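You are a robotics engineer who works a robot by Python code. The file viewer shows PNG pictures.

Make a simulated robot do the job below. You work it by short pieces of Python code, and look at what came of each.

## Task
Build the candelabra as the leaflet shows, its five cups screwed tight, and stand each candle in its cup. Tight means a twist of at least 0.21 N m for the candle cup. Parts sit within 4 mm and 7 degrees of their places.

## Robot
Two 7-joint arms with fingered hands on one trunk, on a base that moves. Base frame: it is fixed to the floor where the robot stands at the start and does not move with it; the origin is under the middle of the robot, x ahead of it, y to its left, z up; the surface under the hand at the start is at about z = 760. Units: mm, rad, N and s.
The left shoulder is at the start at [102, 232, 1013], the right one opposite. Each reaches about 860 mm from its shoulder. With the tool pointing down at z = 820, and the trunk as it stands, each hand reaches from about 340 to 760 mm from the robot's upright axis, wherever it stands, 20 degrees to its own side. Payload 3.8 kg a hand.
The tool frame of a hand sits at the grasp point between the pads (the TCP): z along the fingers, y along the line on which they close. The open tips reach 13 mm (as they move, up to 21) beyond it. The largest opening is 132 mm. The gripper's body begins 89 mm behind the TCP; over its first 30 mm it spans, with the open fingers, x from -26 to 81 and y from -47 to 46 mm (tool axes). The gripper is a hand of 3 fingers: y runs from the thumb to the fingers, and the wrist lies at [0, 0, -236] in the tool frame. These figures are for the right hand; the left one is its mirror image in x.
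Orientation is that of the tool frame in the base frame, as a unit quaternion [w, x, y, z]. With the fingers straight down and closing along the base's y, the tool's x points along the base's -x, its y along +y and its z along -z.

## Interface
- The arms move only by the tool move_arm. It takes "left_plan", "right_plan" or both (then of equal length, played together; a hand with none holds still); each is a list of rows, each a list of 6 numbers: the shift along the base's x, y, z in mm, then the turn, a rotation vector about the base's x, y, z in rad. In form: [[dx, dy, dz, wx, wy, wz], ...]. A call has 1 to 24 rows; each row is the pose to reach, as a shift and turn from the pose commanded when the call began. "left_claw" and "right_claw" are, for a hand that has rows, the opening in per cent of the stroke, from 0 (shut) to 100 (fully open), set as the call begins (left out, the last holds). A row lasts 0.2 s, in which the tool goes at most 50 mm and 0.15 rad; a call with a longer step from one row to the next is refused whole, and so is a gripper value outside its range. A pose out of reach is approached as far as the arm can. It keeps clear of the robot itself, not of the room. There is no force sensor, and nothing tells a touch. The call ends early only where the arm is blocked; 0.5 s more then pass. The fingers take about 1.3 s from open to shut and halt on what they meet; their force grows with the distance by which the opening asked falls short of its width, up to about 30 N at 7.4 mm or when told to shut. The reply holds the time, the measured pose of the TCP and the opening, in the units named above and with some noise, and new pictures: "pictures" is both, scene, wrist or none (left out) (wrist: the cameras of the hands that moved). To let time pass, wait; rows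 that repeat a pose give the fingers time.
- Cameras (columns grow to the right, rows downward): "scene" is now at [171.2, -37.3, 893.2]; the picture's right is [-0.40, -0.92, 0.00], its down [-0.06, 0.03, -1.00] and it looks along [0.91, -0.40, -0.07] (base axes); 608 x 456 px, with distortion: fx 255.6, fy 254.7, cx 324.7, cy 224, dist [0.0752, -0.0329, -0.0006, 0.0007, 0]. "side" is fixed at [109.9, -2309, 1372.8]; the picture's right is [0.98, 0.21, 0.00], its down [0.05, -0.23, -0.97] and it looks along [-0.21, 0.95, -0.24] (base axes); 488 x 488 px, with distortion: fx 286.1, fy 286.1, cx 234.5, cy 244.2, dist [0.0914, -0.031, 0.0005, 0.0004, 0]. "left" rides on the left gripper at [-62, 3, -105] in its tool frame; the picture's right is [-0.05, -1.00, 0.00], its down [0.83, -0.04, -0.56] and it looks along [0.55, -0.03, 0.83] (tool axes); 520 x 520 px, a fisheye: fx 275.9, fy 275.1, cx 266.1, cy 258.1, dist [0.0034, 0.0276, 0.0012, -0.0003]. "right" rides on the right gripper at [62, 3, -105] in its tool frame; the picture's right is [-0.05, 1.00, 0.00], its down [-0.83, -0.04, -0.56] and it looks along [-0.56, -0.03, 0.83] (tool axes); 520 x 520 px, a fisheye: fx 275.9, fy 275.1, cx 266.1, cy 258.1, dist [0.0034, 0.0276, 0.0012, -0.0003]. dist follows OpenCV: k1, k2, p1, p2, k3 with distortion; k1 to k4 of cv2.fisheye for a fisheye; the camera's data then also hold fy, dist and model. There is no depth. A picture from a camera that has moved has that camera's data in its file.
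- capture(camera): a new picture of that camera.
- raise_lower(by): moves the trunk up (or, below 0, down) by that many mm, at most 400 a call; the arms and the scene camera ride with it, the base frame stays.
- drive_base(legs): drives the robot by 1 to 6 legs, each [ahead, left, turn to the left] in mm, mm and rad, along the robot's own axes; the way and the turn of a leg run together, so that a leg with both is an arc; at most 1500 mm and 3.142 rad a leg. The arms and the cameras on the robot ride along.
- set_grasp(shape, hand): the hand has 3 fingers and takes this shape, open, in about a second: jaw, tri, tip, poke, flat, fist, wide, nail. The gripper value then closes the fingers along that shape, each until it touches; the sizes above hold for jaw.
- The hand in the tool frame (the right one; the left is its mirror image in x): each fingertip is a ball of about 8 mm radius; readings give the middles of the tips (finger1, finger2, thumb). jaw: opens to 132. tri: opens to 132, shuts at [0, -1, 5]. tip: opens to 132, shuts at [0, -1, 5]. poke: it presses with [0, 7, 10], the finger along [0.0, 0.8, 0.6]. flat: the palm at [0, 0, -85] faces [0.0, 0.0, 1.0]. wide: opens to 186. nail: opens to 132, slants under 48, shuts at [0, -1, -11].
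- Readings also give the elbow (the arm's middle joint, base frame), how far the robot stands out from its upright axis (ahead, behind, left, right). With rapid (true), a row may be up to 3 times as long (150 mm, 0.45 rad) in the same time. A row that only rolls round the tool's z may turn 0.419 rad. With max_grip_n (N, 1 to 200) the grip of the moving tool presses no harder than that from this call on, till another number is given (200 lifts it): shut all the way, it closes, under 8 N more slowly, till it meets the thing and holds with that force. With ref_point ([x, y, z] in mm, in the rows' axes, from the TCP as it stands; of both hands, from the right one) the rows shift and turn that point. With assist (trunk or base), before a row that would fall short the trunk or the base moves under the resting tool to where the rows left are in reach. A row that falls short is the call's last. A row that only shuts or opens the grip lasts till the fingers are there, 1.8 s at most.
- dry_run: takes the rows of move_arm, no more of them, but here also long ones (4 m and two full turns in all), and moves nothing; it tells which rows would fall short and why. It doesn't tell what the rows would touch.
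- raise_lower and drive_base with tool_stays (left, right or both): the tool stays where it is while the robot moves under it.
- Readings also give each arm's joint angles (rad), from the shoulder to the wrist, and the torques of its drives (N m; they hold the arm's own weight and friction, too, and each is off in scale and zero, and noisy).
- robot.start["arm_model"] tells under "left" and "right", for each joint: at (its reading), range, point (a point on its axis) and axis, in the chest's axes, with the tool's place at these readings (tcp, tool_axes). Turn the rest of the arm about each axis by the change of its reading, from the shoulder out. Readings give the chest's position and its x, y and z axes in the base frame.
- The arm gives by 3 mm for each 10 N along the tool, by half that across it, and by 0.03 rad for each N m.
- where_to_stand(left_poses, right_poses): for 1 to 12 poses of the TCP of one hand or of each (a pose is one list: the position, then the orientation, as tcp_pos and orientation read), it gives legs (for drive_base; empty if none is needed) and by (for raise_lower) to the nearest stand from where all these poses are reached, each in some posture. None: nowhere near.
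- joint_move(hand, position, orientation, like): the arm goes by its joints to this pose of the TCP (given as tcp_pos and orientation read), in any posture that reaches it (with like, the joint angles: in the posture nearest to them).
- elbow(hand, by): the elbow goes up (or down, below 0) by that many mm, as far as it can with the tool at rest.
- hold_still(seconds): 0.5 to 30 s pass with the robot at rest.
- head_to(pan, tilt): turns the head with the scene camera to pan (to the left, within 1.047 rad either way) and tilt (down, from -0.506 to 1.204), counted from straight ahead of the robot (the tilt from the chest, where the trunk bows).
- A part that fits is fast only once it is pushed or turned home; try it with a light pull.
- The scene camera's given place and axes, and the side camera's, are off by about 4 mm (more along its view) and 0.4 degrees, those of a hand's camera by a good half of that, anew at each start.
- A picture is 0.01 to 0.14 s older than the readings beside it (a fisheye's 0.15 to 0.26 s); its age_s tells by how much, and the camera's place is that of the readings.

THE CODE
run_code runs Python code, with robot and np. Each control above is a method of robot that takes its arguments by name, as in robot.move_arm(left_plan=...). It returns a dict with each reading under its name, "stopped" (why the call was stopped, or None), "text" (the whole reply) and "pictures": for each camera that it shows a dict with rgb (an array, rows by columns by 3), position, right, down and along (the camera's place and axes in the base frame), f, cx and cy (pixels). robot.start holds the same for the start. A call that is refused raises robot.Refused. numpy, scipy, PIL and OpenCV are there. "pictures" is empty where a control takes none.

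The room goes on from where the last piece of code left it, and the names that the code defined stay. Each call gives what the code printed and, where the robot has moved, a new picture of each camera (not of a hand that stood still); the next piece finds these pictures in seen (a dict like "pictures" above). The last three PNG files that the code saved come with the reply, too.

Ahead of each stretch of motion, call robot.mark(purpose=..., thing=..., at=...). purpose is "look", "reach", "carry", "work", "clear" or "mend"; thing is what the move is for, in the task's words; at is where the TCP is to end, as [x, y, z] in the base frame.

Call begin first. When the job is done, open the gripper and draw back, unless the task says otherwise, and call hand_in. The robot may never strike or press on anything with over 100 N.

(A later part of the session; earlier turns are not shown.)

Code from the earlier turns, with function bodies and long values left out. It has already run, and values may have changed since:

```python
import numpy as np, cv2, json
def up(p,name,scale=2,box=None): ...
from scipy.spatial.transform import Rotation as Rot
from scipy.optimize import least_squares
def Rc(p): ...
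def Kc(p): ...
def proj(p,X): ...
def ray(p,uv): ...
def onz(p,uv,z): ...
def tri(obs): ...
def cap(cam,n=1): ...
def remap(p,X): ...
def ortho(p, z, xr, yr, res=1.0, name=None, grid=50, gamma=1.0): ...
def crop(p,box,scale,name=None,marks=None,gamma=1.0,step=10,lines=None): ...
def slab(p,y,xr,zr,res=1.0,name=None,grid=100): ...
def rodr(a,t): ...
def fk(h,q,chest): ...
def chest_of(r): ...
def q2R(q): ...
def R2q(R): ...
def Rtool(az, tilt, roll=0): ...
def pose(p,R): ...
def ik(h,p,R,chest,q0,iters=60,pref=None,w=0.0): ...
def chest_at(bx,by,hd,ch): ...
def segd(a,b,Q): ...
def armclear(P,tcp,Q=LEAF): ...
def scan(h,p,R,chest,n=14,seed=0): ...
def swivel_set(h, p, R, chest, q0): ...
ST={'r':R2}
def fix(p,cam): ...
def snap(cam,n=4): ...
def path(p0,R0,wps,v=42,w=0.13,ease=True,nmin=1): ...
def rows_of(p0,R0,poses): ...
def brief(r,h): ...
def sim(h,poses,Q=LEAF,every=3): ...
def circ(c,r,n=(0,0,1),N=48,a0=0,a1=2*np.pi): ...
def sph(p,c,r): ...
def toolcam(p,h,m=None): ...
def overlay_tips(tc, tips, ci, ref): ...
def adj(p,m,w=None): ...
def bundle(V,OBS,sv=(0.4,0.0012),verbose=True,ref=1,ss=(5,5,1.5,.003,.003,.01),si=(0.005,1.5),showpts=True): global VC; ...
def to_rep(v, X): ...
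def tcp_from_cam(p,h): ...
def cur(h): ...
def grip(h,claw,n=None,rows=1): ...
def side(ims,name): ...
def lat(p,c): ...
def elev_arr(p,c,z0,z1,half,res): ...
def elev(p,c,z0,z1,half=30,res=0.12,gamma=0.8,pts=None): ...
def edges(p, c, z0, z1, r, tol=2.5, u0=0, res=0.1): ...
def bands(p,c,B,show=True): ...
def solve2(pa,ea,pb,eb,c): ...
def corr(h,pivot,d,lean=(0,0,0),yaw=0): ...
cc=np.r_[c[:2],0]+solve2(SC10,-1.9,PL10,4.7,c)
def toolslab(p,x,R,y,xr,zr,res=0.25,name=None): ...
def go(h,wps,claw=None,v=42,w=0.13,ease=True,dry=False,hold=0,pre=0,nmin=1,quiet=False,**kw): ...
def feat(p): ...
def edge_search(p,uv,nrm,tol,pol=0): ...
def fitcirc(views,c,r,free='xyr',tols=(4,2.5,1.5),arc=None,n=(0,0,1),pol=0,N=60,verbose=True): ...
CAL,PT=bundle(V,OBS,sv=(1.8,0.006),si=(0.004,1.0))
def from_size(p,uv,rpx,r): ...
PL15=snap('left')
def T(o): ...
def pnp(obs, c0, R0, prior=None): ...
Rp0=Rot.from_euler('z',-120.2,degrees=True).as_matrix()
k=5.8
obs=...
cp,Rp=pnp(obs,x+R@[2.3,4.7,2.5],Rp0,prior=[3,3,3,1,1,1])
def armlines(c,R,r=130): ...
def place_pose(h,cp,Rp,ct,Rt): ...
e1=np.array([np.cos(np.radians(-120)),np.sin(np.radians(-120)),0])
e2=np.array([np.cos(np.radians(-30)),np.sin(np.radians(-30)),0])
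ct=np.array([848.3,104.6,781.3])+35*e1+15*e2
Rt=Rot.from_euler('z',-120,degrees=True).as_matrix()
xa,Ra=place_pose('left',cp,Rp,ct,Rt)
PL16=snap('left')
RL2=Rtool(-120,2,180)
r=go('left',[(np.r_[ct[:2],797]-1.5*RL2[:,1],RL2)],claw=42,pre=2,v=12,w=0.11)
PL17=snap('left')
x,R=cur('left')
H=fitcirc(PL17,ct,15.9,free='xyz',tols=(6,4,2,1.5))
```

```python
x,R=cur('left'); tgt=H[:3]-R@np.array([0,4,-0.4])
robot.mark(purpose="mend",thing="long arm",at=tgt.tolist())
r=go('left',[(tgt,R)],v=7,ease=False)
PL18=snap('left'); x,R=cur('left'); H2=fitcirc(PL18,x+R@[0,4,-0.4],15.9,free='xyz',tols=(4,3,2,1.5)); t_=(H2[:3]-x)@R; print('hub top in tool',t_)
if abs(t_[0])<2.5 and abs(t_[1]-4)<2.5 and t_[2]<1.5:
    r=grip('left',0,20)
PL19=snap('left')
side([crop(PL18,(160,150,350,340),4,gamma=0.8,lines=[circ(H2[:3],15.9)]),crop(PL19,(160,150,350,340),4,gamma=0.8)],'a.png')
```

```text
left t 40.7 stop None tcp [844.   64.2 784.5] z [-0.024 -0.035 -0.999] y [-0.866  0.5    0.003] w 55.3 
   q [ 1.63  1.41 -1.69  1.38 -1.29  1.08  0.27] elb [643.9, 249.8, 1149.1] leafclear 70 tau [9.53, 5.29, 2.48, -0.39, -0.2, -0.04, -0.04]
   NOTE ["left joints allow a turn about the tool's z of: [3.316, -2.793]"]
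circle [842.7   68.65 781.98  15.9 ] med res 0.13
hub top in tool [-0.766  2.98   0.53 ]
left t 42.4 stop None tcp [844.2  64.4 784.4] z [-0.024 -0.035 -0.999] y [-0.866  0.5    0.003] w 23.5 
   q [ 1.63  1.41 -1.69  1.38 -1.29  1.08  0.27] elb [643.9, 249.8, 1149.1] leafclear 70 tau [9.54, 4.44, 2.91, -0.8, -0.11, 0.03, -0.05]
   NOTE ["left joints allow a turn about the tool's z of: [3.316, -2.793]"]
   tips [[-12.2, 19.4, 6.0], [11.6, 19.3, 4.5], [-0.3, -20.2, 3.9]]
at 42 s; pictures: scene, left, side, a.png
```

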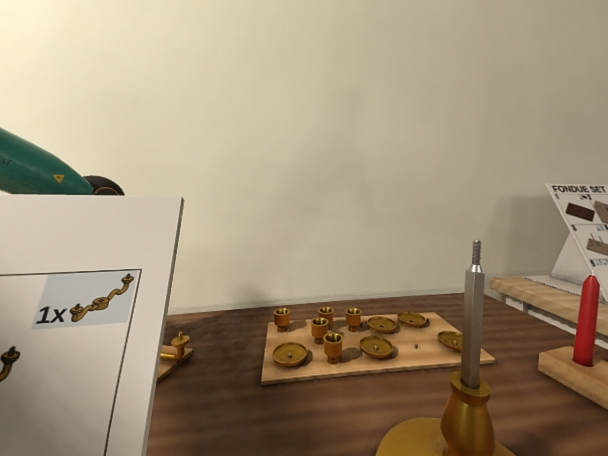

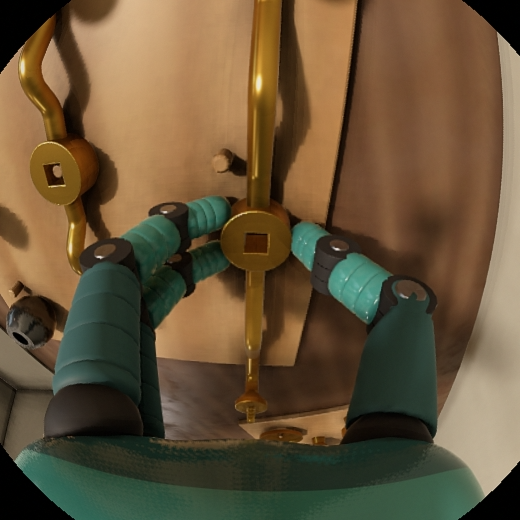

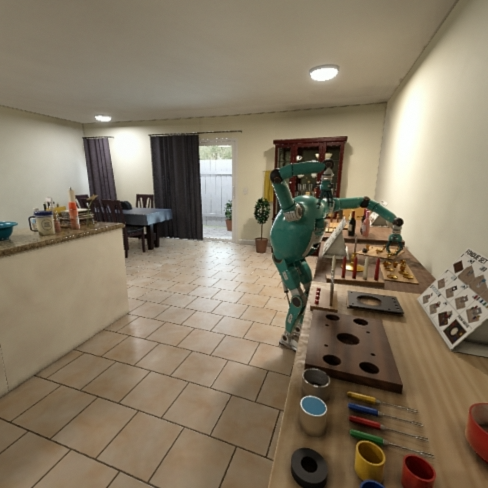

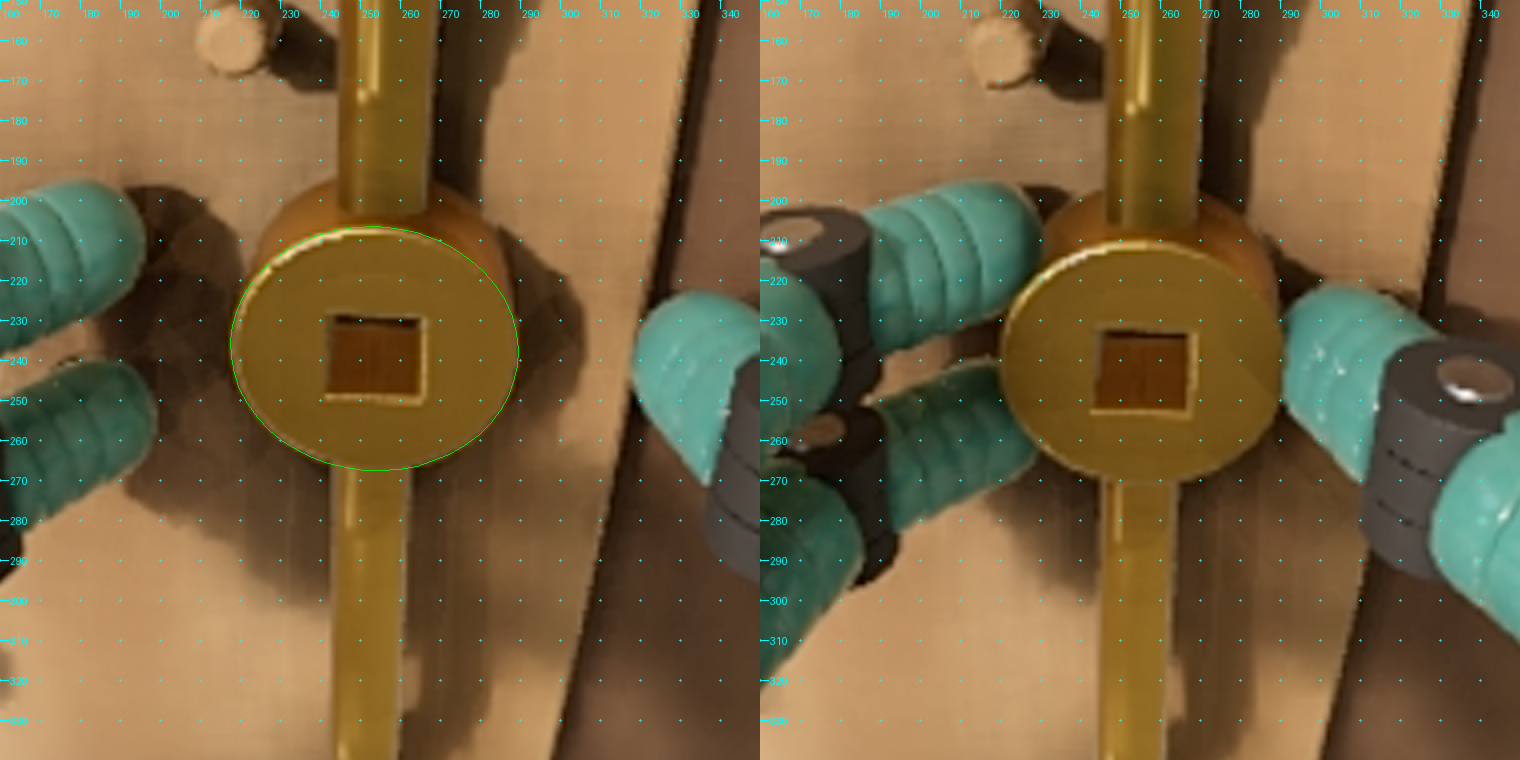

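```python
robot.mark(purpose="carry",thing="long arm",at=[503,-317,886])
x,R=cur('left')
r=go('left',[(x+[0,0,50],R)],v=20); print(r['left_fingertips'])
PL20=snap('left')
x,R=cur('left'); H=fitcirc(PL20,x+R@[0.5,2.3,0.5],15.9,free='xyz',tols=(4,3,2,1.5)); print((H[:3]-x)@R)
L=armlines(H[:3],Rot.from_euler('z',-120,degrees=True).as_matrix())
side([crop(PL20,(190,170,330,310),7,gamma=0.8,lines=L),crop(PL20,(220,360,290,440),10,gamma=0.8,lines=L)],'a.png')
```

```text
left t 43.7 stop None tcp [846.1  65.3 833.8] z [-0.022 -0.034 -0.999] y [-0.866  0.5    0.002] w 23.5 
   q [ 1.71  1.47 -1.65  1.42 -1.29  1.19  0.28] elb [644.6, 256.9, 1170.9] leafclear 80 tau [10.45, 4.18, 3.67, -1.08, -0.13, 0.06, -0.05]
   NOTE ["left joints allow a turn about the tool's z of: [3.316, -2.793]"]
[[-11.5, 19.0, 5.4], [11.6, 19.3, 4.5], [-0.3, -20.2, 3.9]]
circle [843.38  66.63 834.58  15.9 ] med res 0.21
[ 0.215  2.686 -1.346]
at 44 s; pictures: scene, left, side, a.png
```

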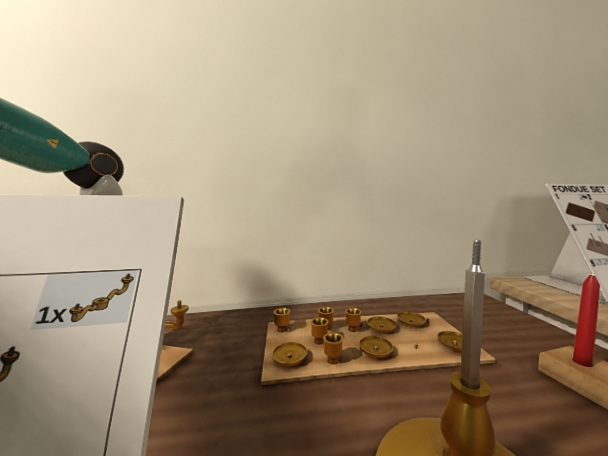

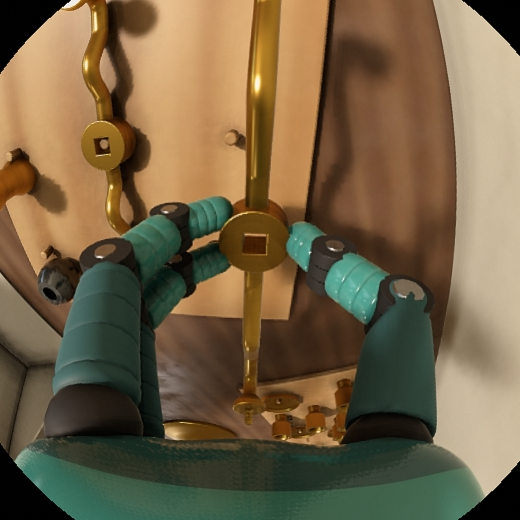

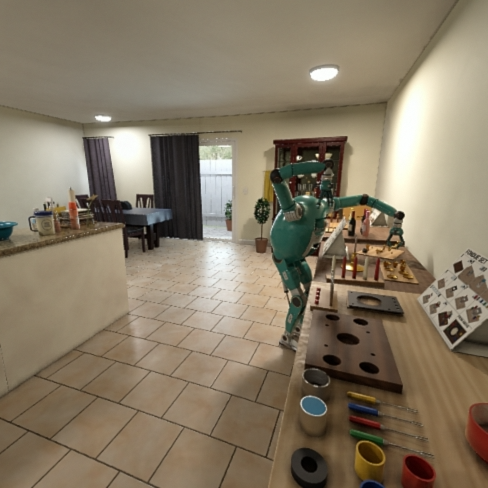

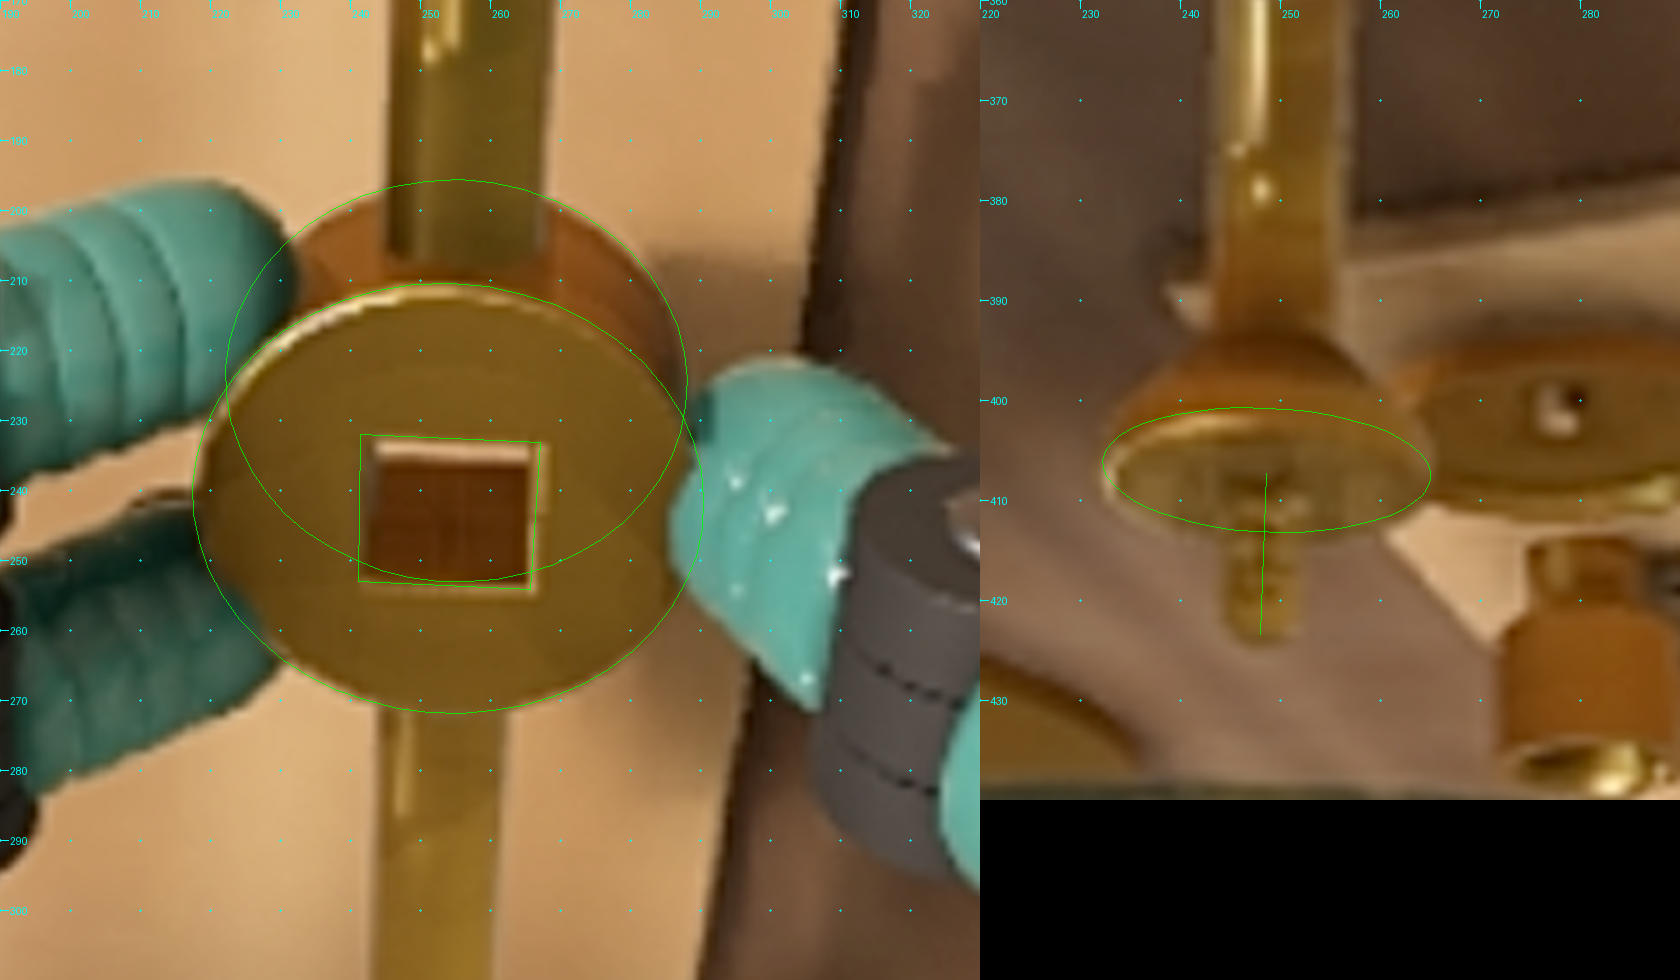

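```python
x,R=cur('left'); cp=x+R@[0.7,2.3,-0.5]; Rp=Rot.from_euler('z',-120,degrees=True).as_matrix()
HUBT=(R.T@(cp-x),R.T@Rp)
def Rz(a): return Rot.from_euler('z',a,degrees=True).as_matrix()
W=[place_pose('left',cp,Rp,p_,Rz(a_)) for p_,a_ in [((760,-60,950),-113),((610,-260,1022),-102),((500.5,-318,1019),-96.5)]]
ps=go('left',W,dry=True)
r=go('left',W,v=36)
SC21=snap('scene'); PL21=snap('left')
side([elev(SC21,cc,935,1060,32,0.1),elev(PL21,cc,860,1060,32,0.16)],'a.png')
up(SC21,'b.png',2.5)
```

```text
0 [837.  52. 849.] [ 1.75  1.47 -1.65  1.47 -1.3   1.22  0.36] elb [ 640.  259. 1179.] clr 83 err 0.0 0.0
3 [785. -28. 928.] [ 1.94  1.43 -1.6   1.65 -1.3   1.37  0.71] elb [ 643.  237. 1209.] clr 96 err 0.0 0.0
6 [ 723. -121.  980.] [ 2.08  1.25 -1.56  1.7  -1.25  1.46  1.07] elb [ 653.  176. 1232.] clr 103 err 0.0 0.0
9 [ 654. -218. 1015.] [ 2.19  0.99 -1.53  1.63 -1.2   1.49  1.38] elb [ 648.   89. 1254.] clr 110 err 0.0 0.0
12 [ 558. -294. 1021.] [ 2.28  0.73 -1.51  1.6  -1.16  1.45  1.71] elb [ 621.    8. 1269.] clr 116 err 0.0 0.0
14 [ 503. -318. 1018.] [ 2.32  0.62 -1.51  1.61 -1.15  1.42  1.88] elb [ 601.  -26. 1275.] clr 120 err 0.0 0.0
15 rows every row is in reach
left t 47.8 stop None tcp [ 503.3 -318.2 1018.9] z [-0.012 -0.035 -0.999] y [-0.993  0.116  0.008] w 23.9 
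   q [ 2.31  0.61 -1.51  1.6  -1.15  1.42  1.87] elb [600.2, -29.3, 1273.9] leafclear 122 tau [13.84, 3.32, 4.08, -2.0, -0.1, 0.09, -0.04]
   NOTE ["left joints allow a turn about the tool's z of: [4.887, -1.745]"]
at 48 s; pictures: scene, left, side, a.png, b.png
```

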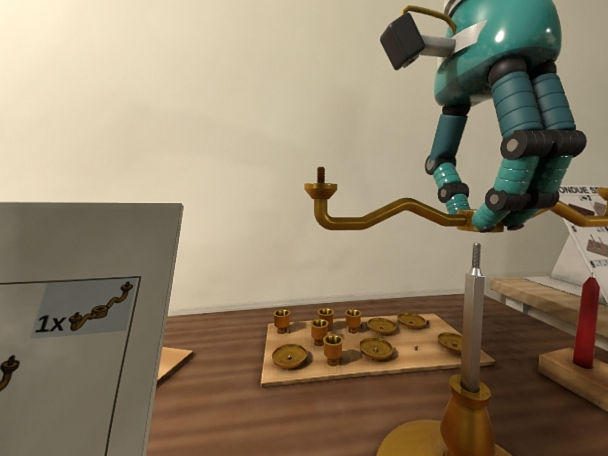

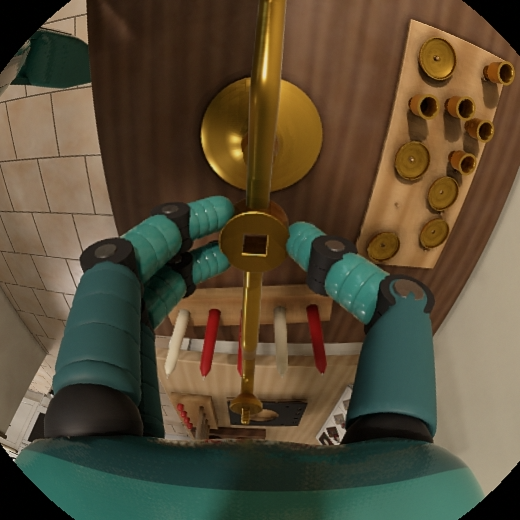

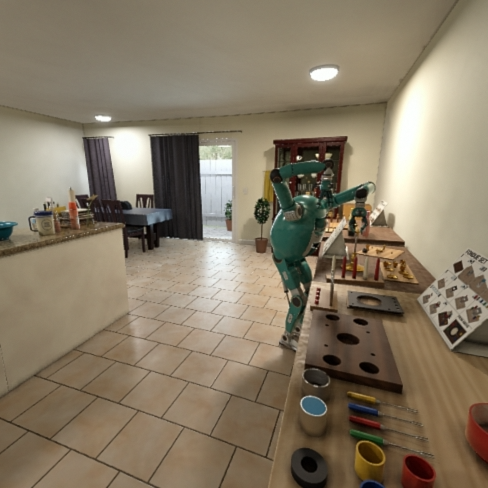

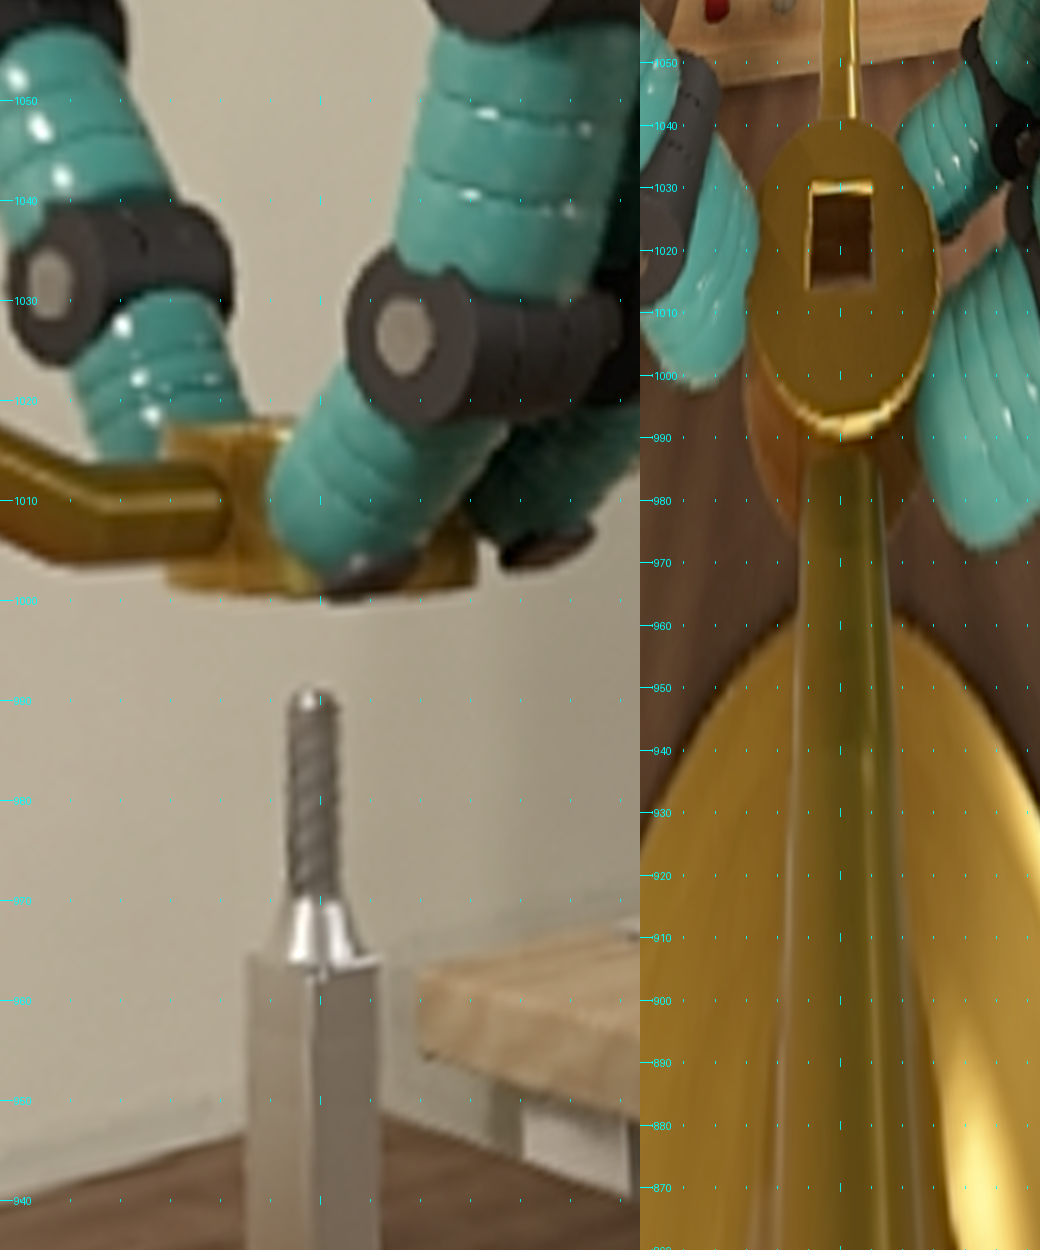

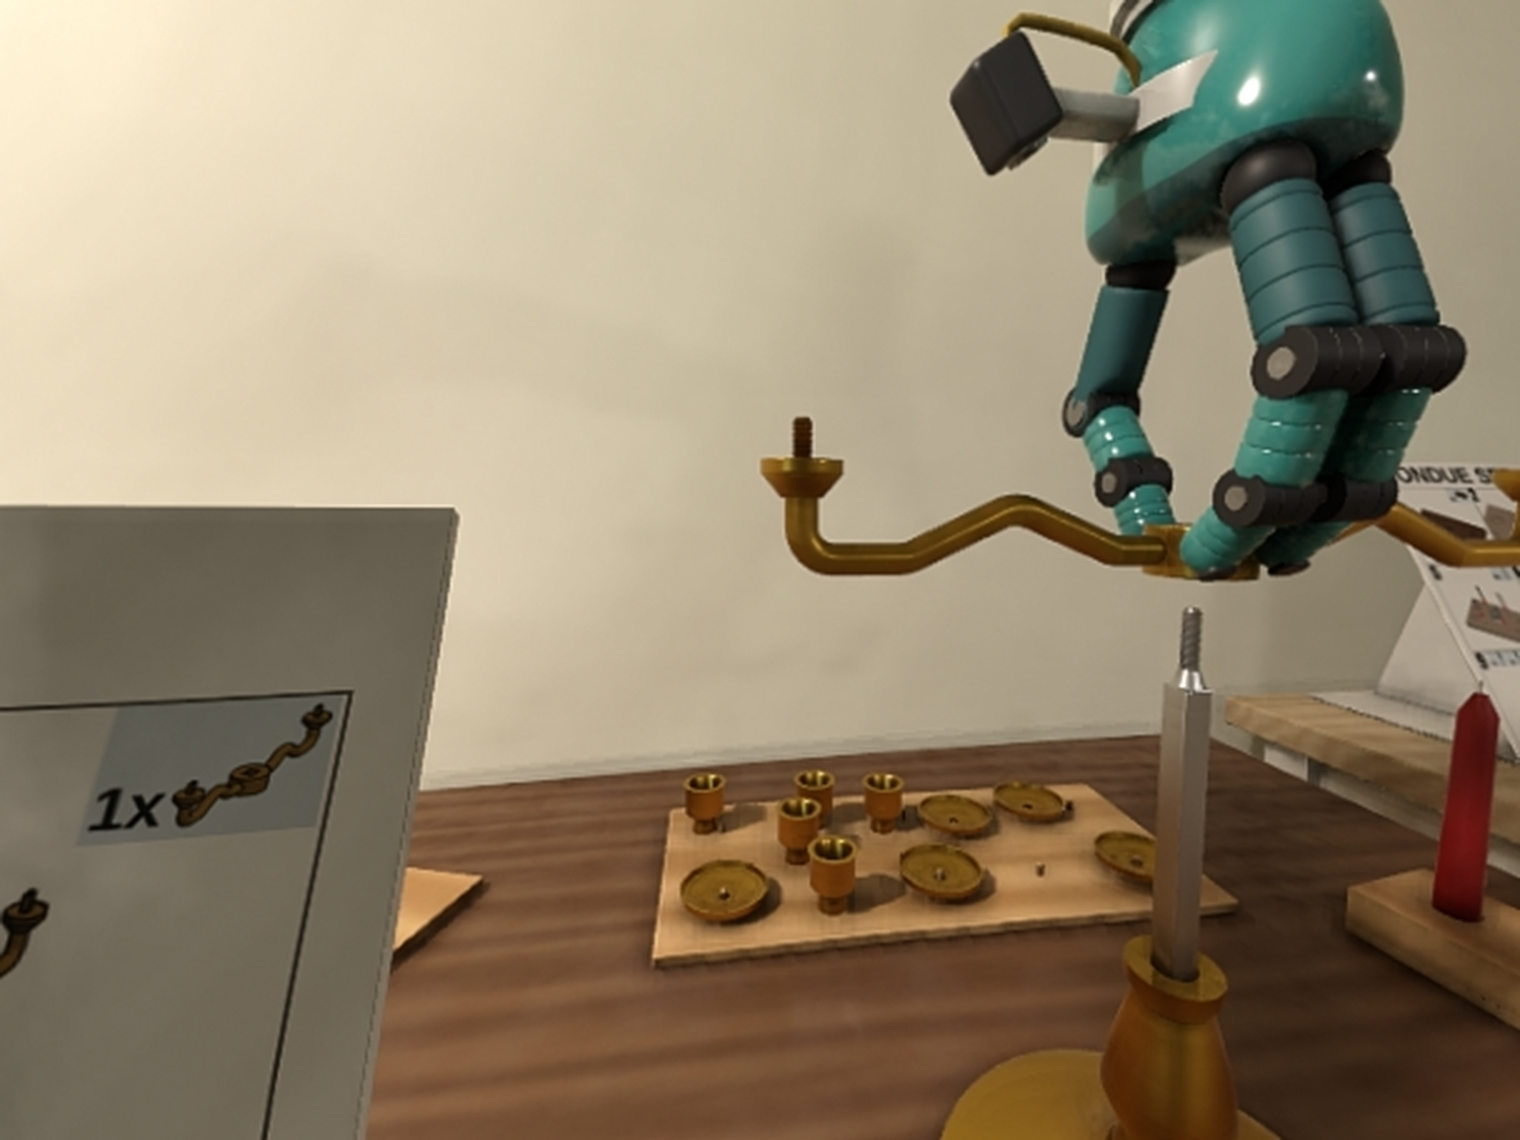

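```python
Fo=fitcirc(PL21,[cc[0],cc[1],765],77,free='xyz',tols=(5,3,2,1.5),N=90)
crop(PL21,(350,10,520,280),5,'a.png',marks=[PT[k] for k in ['T2a','T2b','T2d','c1','c2','c3','c4','c5','pin','p1pin','p2pin']],gamma=0.8)
crop(PL21,(190,65,335,280),6,'b.png',lines=[circ(Fo[:3],77)],gamma=0.8)
```

```text
circle [ 497.57 -317.54  768.07   77.  ] med res 0.06
at 48 s; pictures: a.png, b.png
```

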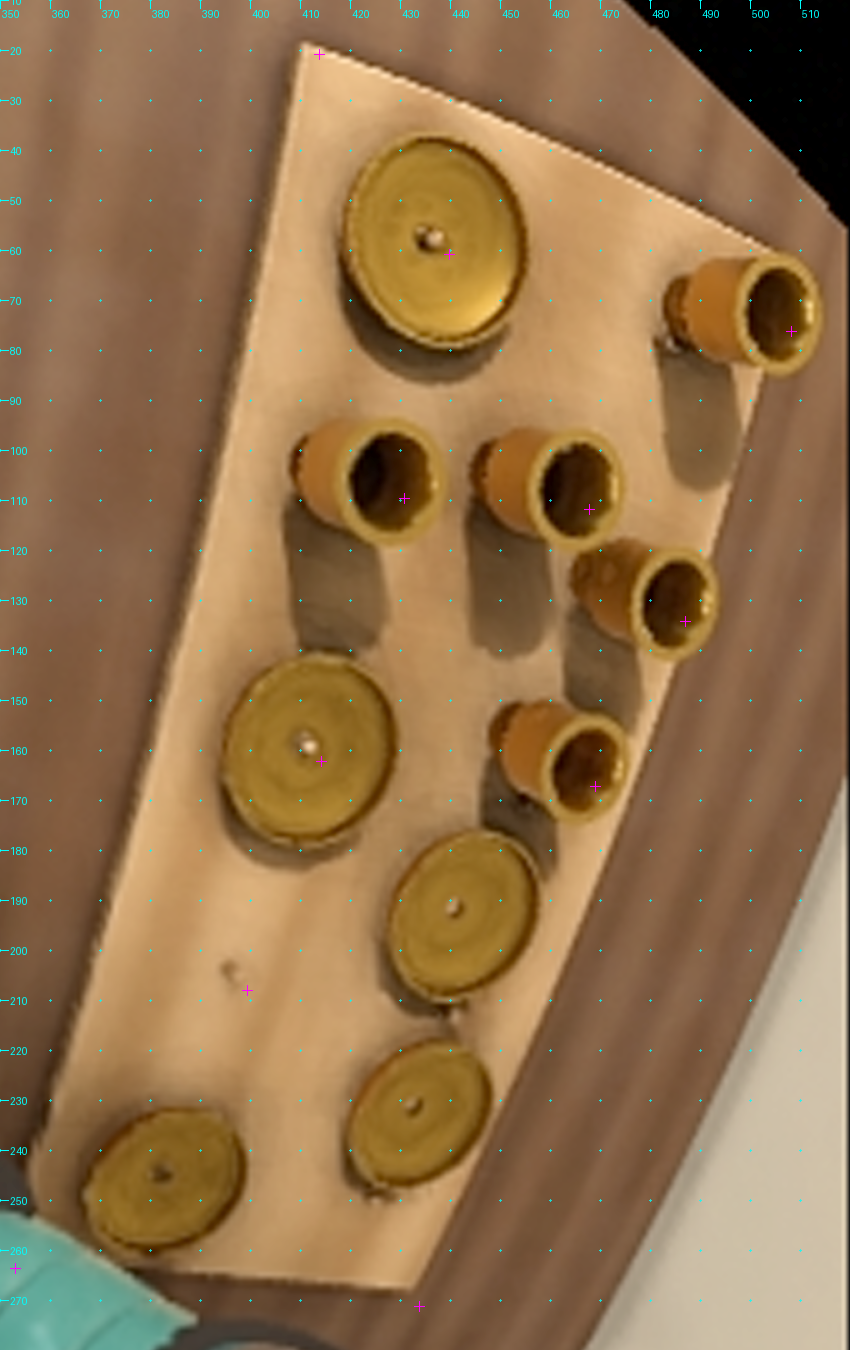

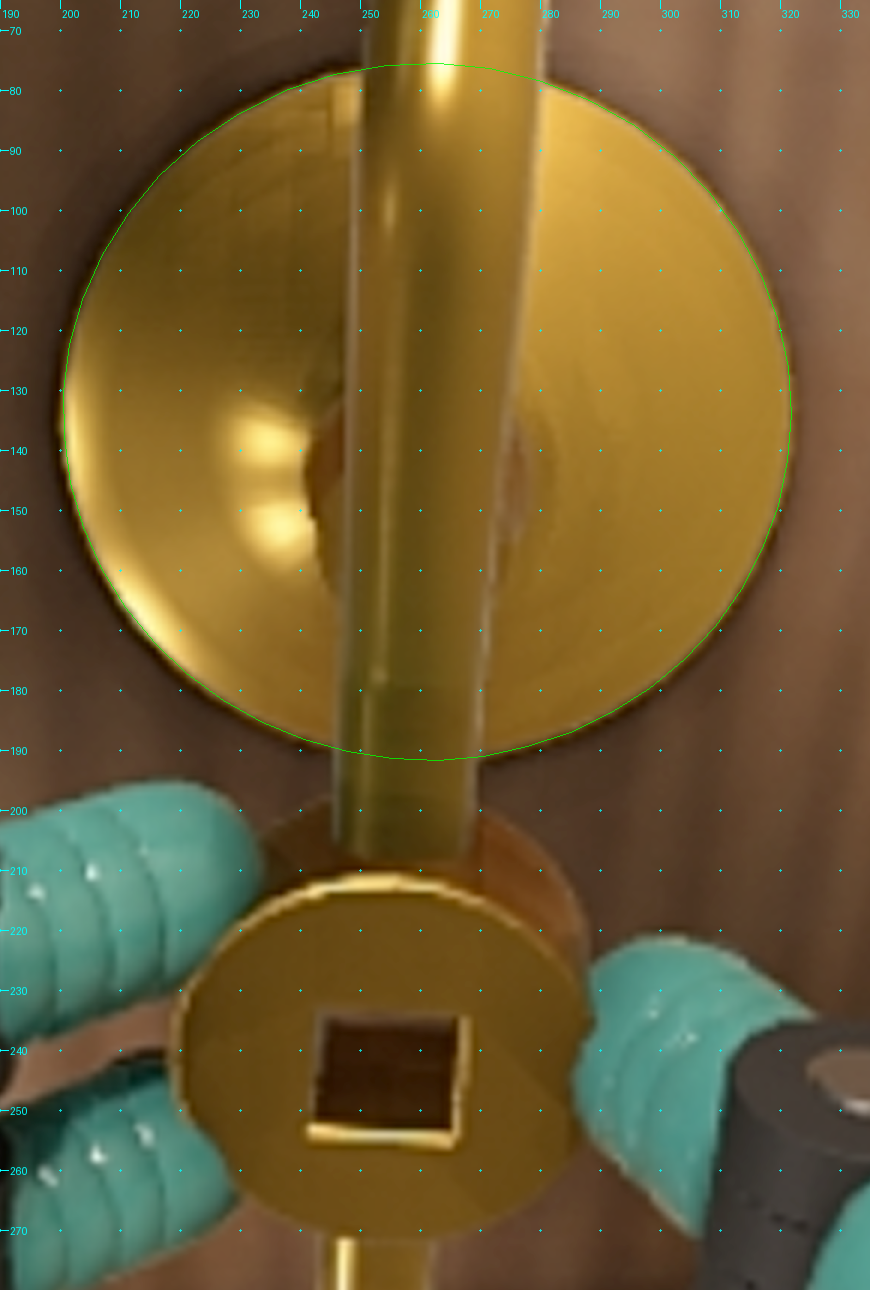

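```python
def locate(p,obs,extra=()):
    X=np.array([PT[k] for k in obs]+[e[0] for e in extra]); U=np.array(list(obs.values())+[e[1] for e in extra])
    def res(w): return np.r_[((proj(adj(p,np.zeros(6),w),X)-U)/0.35).ravel(),w/np.array([3,3,3,.008,.008,.008])]
    so=least_squares(res,np.zeros(6),loss='soft_l1',f_scale=2); print('w',so.x[:3].round(2),np.degrees(so.x[3:]).round(2),'res px',(so.fun[:-6]*0.35).round(1))
    return adj(p,np.zeros(6),so.x)
ob={'T2a':(410.4,18.4),'T2d':(432.7,267.7),'c1':(505.6,72.6),'c2':(484.8,130.6),'c3':(466.6,163.6),'c4':(465.3,107.8),'c5':(428,106.4),'pin':(397,204.7),'p1pin':(437,57.6),'p2pin':(411.8,159.2)}
q=locate(PL21,ob)
Fq=fitcirc(q,[501.8,-321.5,765],77,free='xyr',N=90)
x,R=cur('left'); Hh=fitcirc(PL21,x+R@HUBT[0],15.9,free='xyz'); 
toW=lambda q,p,X: q['position']+Rc(q)@Rc(p).T@(np.array(X)-p['position'])
hw=toW(q,PL21,Hh[:3]); print('hub world',hw,'tool',(Hh[:3]-x)@R,'rod',PT['rodtop'])
o1,p1=bands(SC21,cc,[(900,910,6.8,1.2,-.6),(940,950,6.8,1.2,-.6),(975,985,2.6,1,-.6),(1002,1004,15.7,1.5)])
```

```text
w [ 2.   -0.72  2.11] [-0.36 -0.2  -0.26] res px [ 0.1 -0.4 -0.1  0.1 -0.1  0.  -0.2 -0.   0.1  0.1 -0.2  0.4  0.  -0.1  0.4 -0.  -0.2  0.1  0.1 -0.2]
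circle [ 500.38 -321.52  765.     78.24] med res 0.07
circle [ 499.36 -318.99 1018.03   15.9 ] med res 0.17
hub world [ 501.399 -320.309 1020.514] tool [ 0.687  2.505 -0.567] rod [ 501.774 -321.469  990.64 ]
scene lat [-0.76 -0.65  0.  ] z905:-0.72(r6.7) z945:-0.76(r6.8) z980:-0.71(r2.6) z1003:0.20(r15.7)
at 48 s; pictures: none, as the robot has not moved
```

```python
x,R=cur('left'); d=np.array([0.8,0.4,0])
r=go('left',[(x+d+[0,0,-8],R),(x+d+[0,0,-30],R)],v=10,ease=False)
SC22=snap('scene'); PL22=snap('left')
o1,p1=bands(SC22,cc,[(900,910,6.8,1.2,-.6),(940,950,6.8,1.2,-.6),(972.5,974,15.9,1.8,-.6)])
x,R=cur('left'); Hh=fitcirc(PL22,x+R@HUBT[0],15.9,free='xyz')
side([elev(SC22,cc,935,1020,32,0.1,pts=p1),ortho(PL22,Hh[2],(Hh[0]-20,Hh[0]+20),(Hh[1]-20,Hh[1]+20),0.047,grid=5,gamma=0.7)],'a.png')
```

```text
left t 49.1 stop None tcp [ 505.  -317.4  988.2] z [-0.012 -0.035 -0.999] y [-0.993  0.117  0.008] w 23.9 
   q [ 2.27  0.61 -1.53  1.63 -1.19  1.38  1.88] elb [606.7, -30.0, 1262.1] leafclear 118 tau [13.39, 4.08, 3.78, -1.92, -0.23, -0.09, -0.04]
   NOTE ["left joints allow a turn about the tool's z of: [4.887, -1.745]"]
scene lat [-0.76 -0.65  0.  ] z905:-0.56(r6.7) z945:-0.62(r6.7) z973:-0.54(r16.6)
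circle [ 501.07 -316.9   988.37   15.9 ] med res 0.18
at 49 s; pictures: scene, left, side, a.png
```

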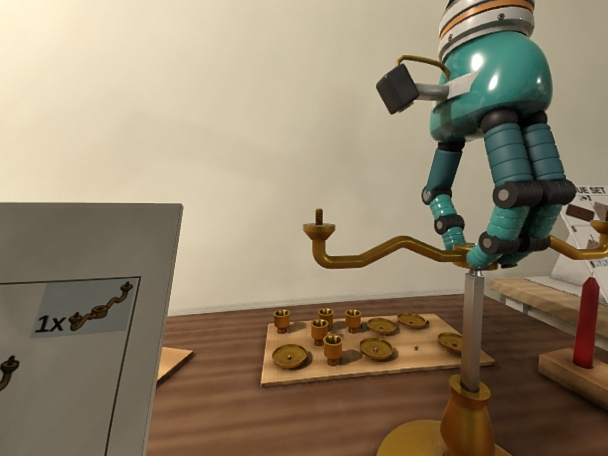

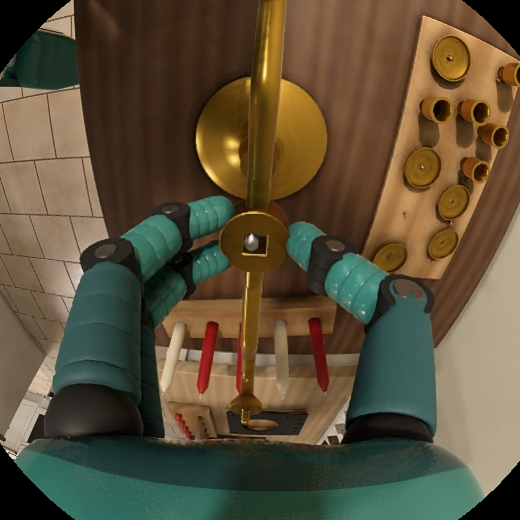

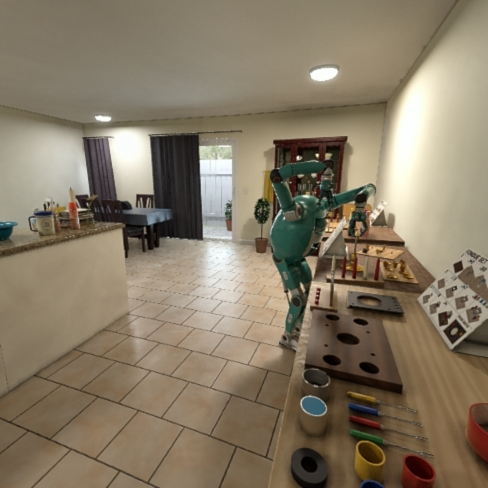

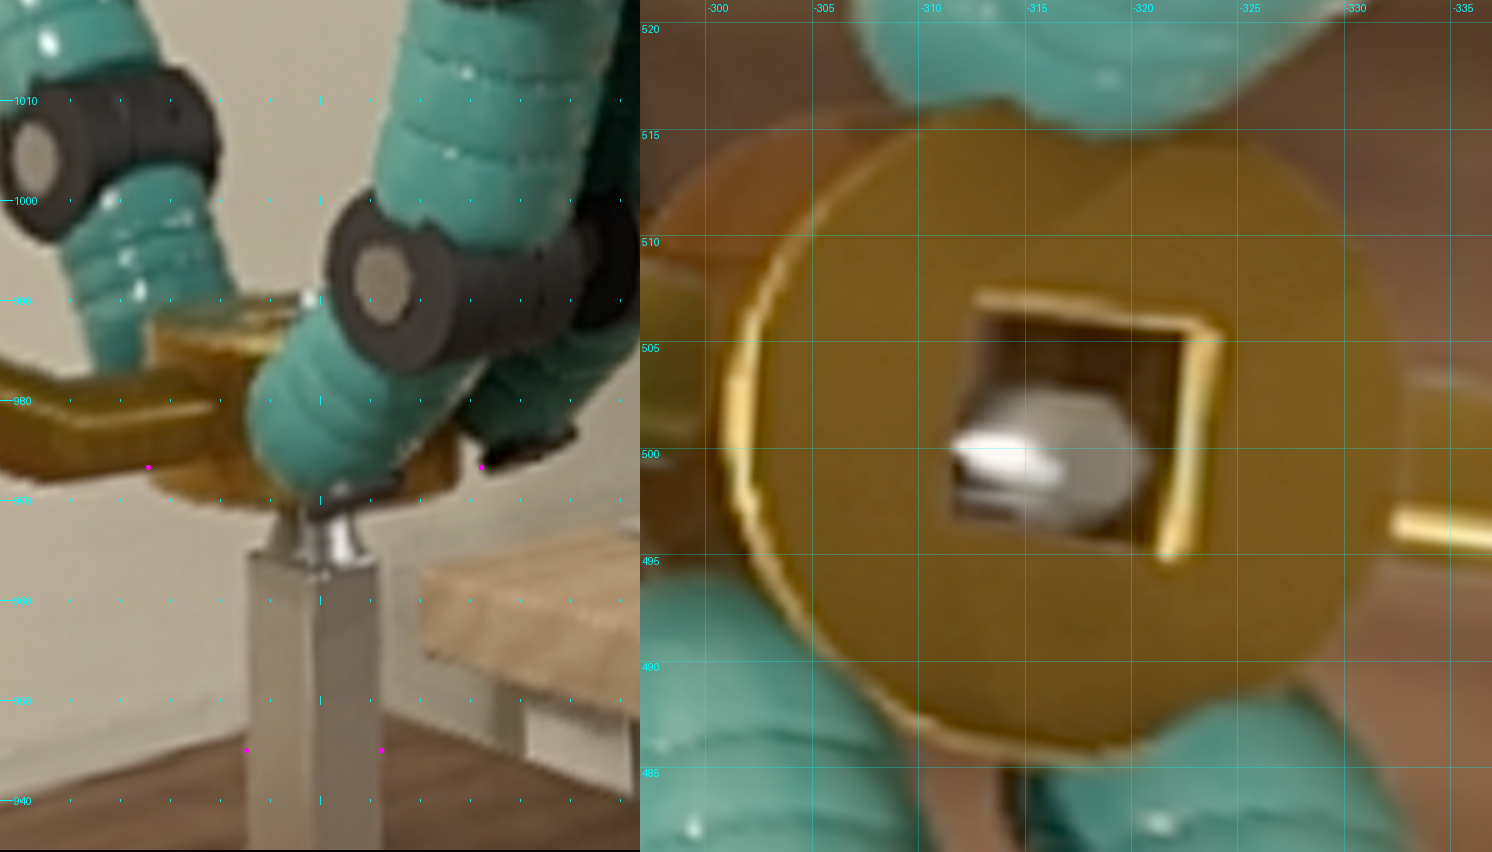

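```python
x,R=corr('left',Hh[:3],[-1.2,0.2,0],yaw=np.radians(2.0))
r=go('left',[(x+[0,0,-3],R),(x+[0,0,-16],R)],v=3.3,ease=False)
SC23=snap('scene'); PL23=snap('left')
x,R=cur('left'); Hh=fitcirc(PL23,x+R@HUBT[0],15.9,free='xyz'); print((Hh[:3]-x)@R)
side([elev(SC23,cc,925,1010,32,0.1),ortho(PL23,Hh[2],(Hh[0]-20,Hh[0]+20),(Hh[1]-20,Hh[1]+20),0.047,grid=5,gamma=0.7)],'a.png')
```

```text
left t 50.9 stop None tcp [ 502.5 -316.4  973.8] z [-0.004 -0.037 -0.999] y [-0.997  0.082  0.001] w 23.9 
   q [ 2.26  0.6  -1.55  1.66 -1.22  1.34  1.95] elb [605.6, -33.9, 1254.1] leafclear 116 tau [14.04, 3.41, 4.45, -0.82, 0.22, -0.04, 0.02]
   NOTE ["left joints allow a turn about the tool's z of: [4.887, -1.745]"]
circle [ 500.31 -316.62  974.54   15.9 ] med res 0.21
[ 0.562  2.465 -1.057]
at 51 s; pictures: scene, left, side, a.png
```

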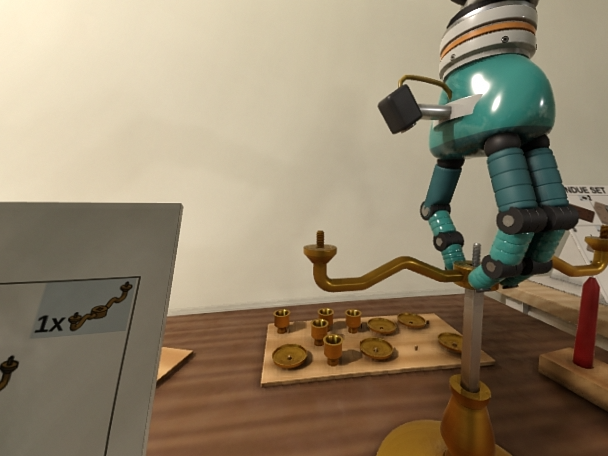

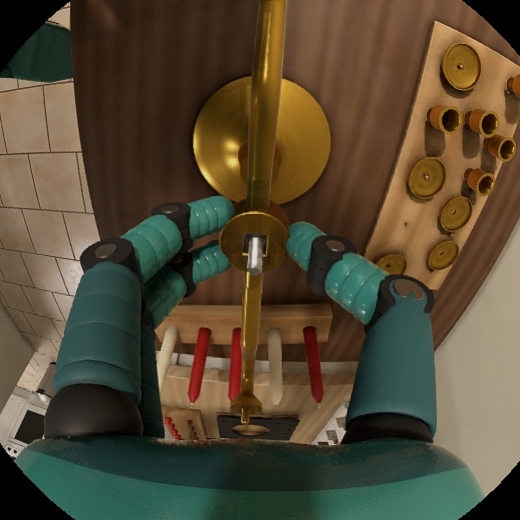

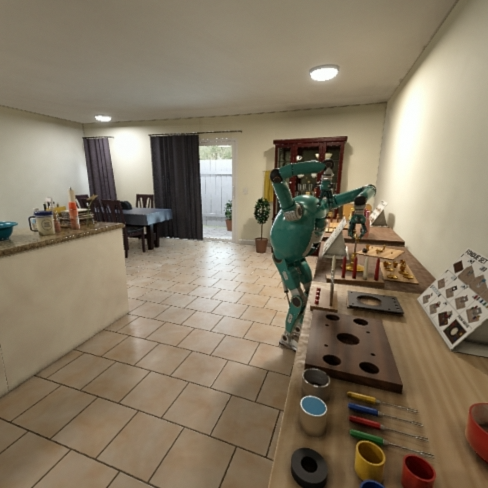

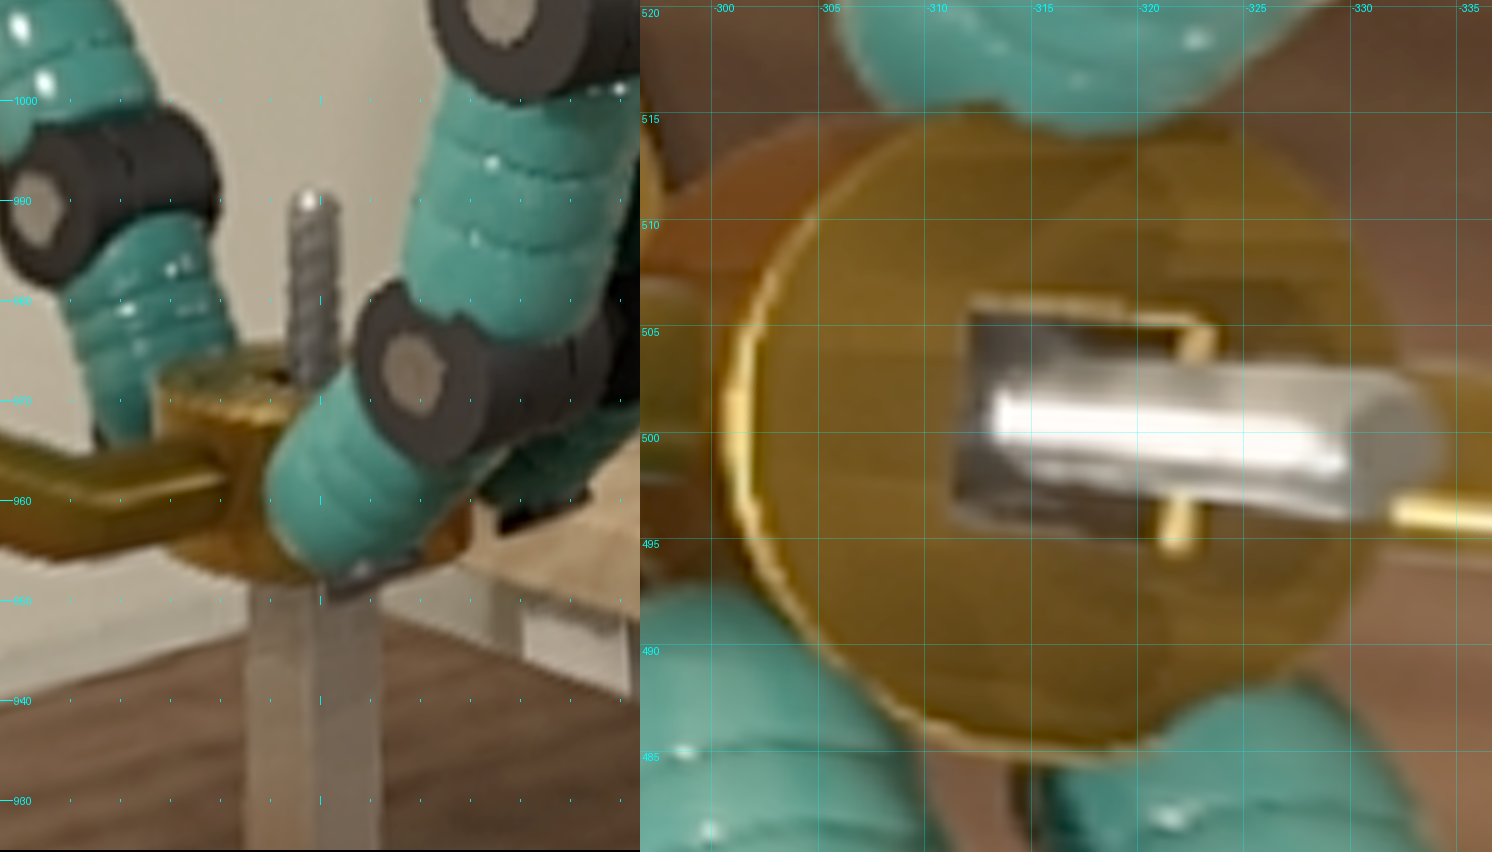

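```python
x,R=cur('left')
r=go('left',[(x+[0,0,-55],R)],v=16)
x,R=cur('left'); piv=x+R@np.array([0,0,5.0])
def pivot(x,R,piv,deg):
    Q=Rot.from_rotvec(R[:,1]*np.radians(deg)).as_matrix(); return piv+Q@(x-piv),Q@R
xa,Ra=pivot(x,R,piv,20); print(Ra[:,2],R[:,2])
xm,Rm=pivot(x,R,piv,10)
assert Ra[1,2]<-0.3
r=go('left',[(xm,Rm),(xa,Ra)],w=0.07,max_grip_n=10)
SC24=snap('scene'); PL24=snap('left')
print(r['left_fingertips'])
side([elev(SC24,cc,840,1020,70,0.2),crop(PL24,(170,150,350,450),3,gamma=0.8)],'a.png')
```

```text
left t 52.4 stop None tcp [ 502.8 -316.4  919.5] z [-0.004 -0.037 -0.999] y [-0.997  0.082  0.001] w 23.9 
   q [ 2.2   0.57 -1.63  1.68 -1.29  1.24  1.97] elb [610.5, -42.7, 1234.8] leafclear 108 tau [13.42, 3.17, 3.48, -1.16, -0.17, 0.29, 0.0]
   NOTE ["left joints allow a turn about the tool's z of: [4.887, -1.92]"]
[-0.032 -0.374 -0.927] [-0.005 -0.036 -0.999]
left t 54.4 stop None tcp [ 501.8 -315.4  918.7] z [-0.034 -0.374 -0.927] y [-0.997  0.077  0.005] w 22.8 
   q [ 2.12  0.78 -1.62  2.   -1.62  0.92  2.18] elb [644.1, 27.8, 1223.3] leafclear 103 tau [11.74, 1.97, 3.47, -0.5, -0.61, -0.57, 0.02]
   NOTE ["left joints allow a turn about the tool's z of: [5.061, -0.698]"]
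[[-11.9, 17.7, 4.8], [11.6, 19.3, 4.5], [-0.5, -22.5, 4.8]]
at 54 s; pictures: scene, left, side, a.png
```

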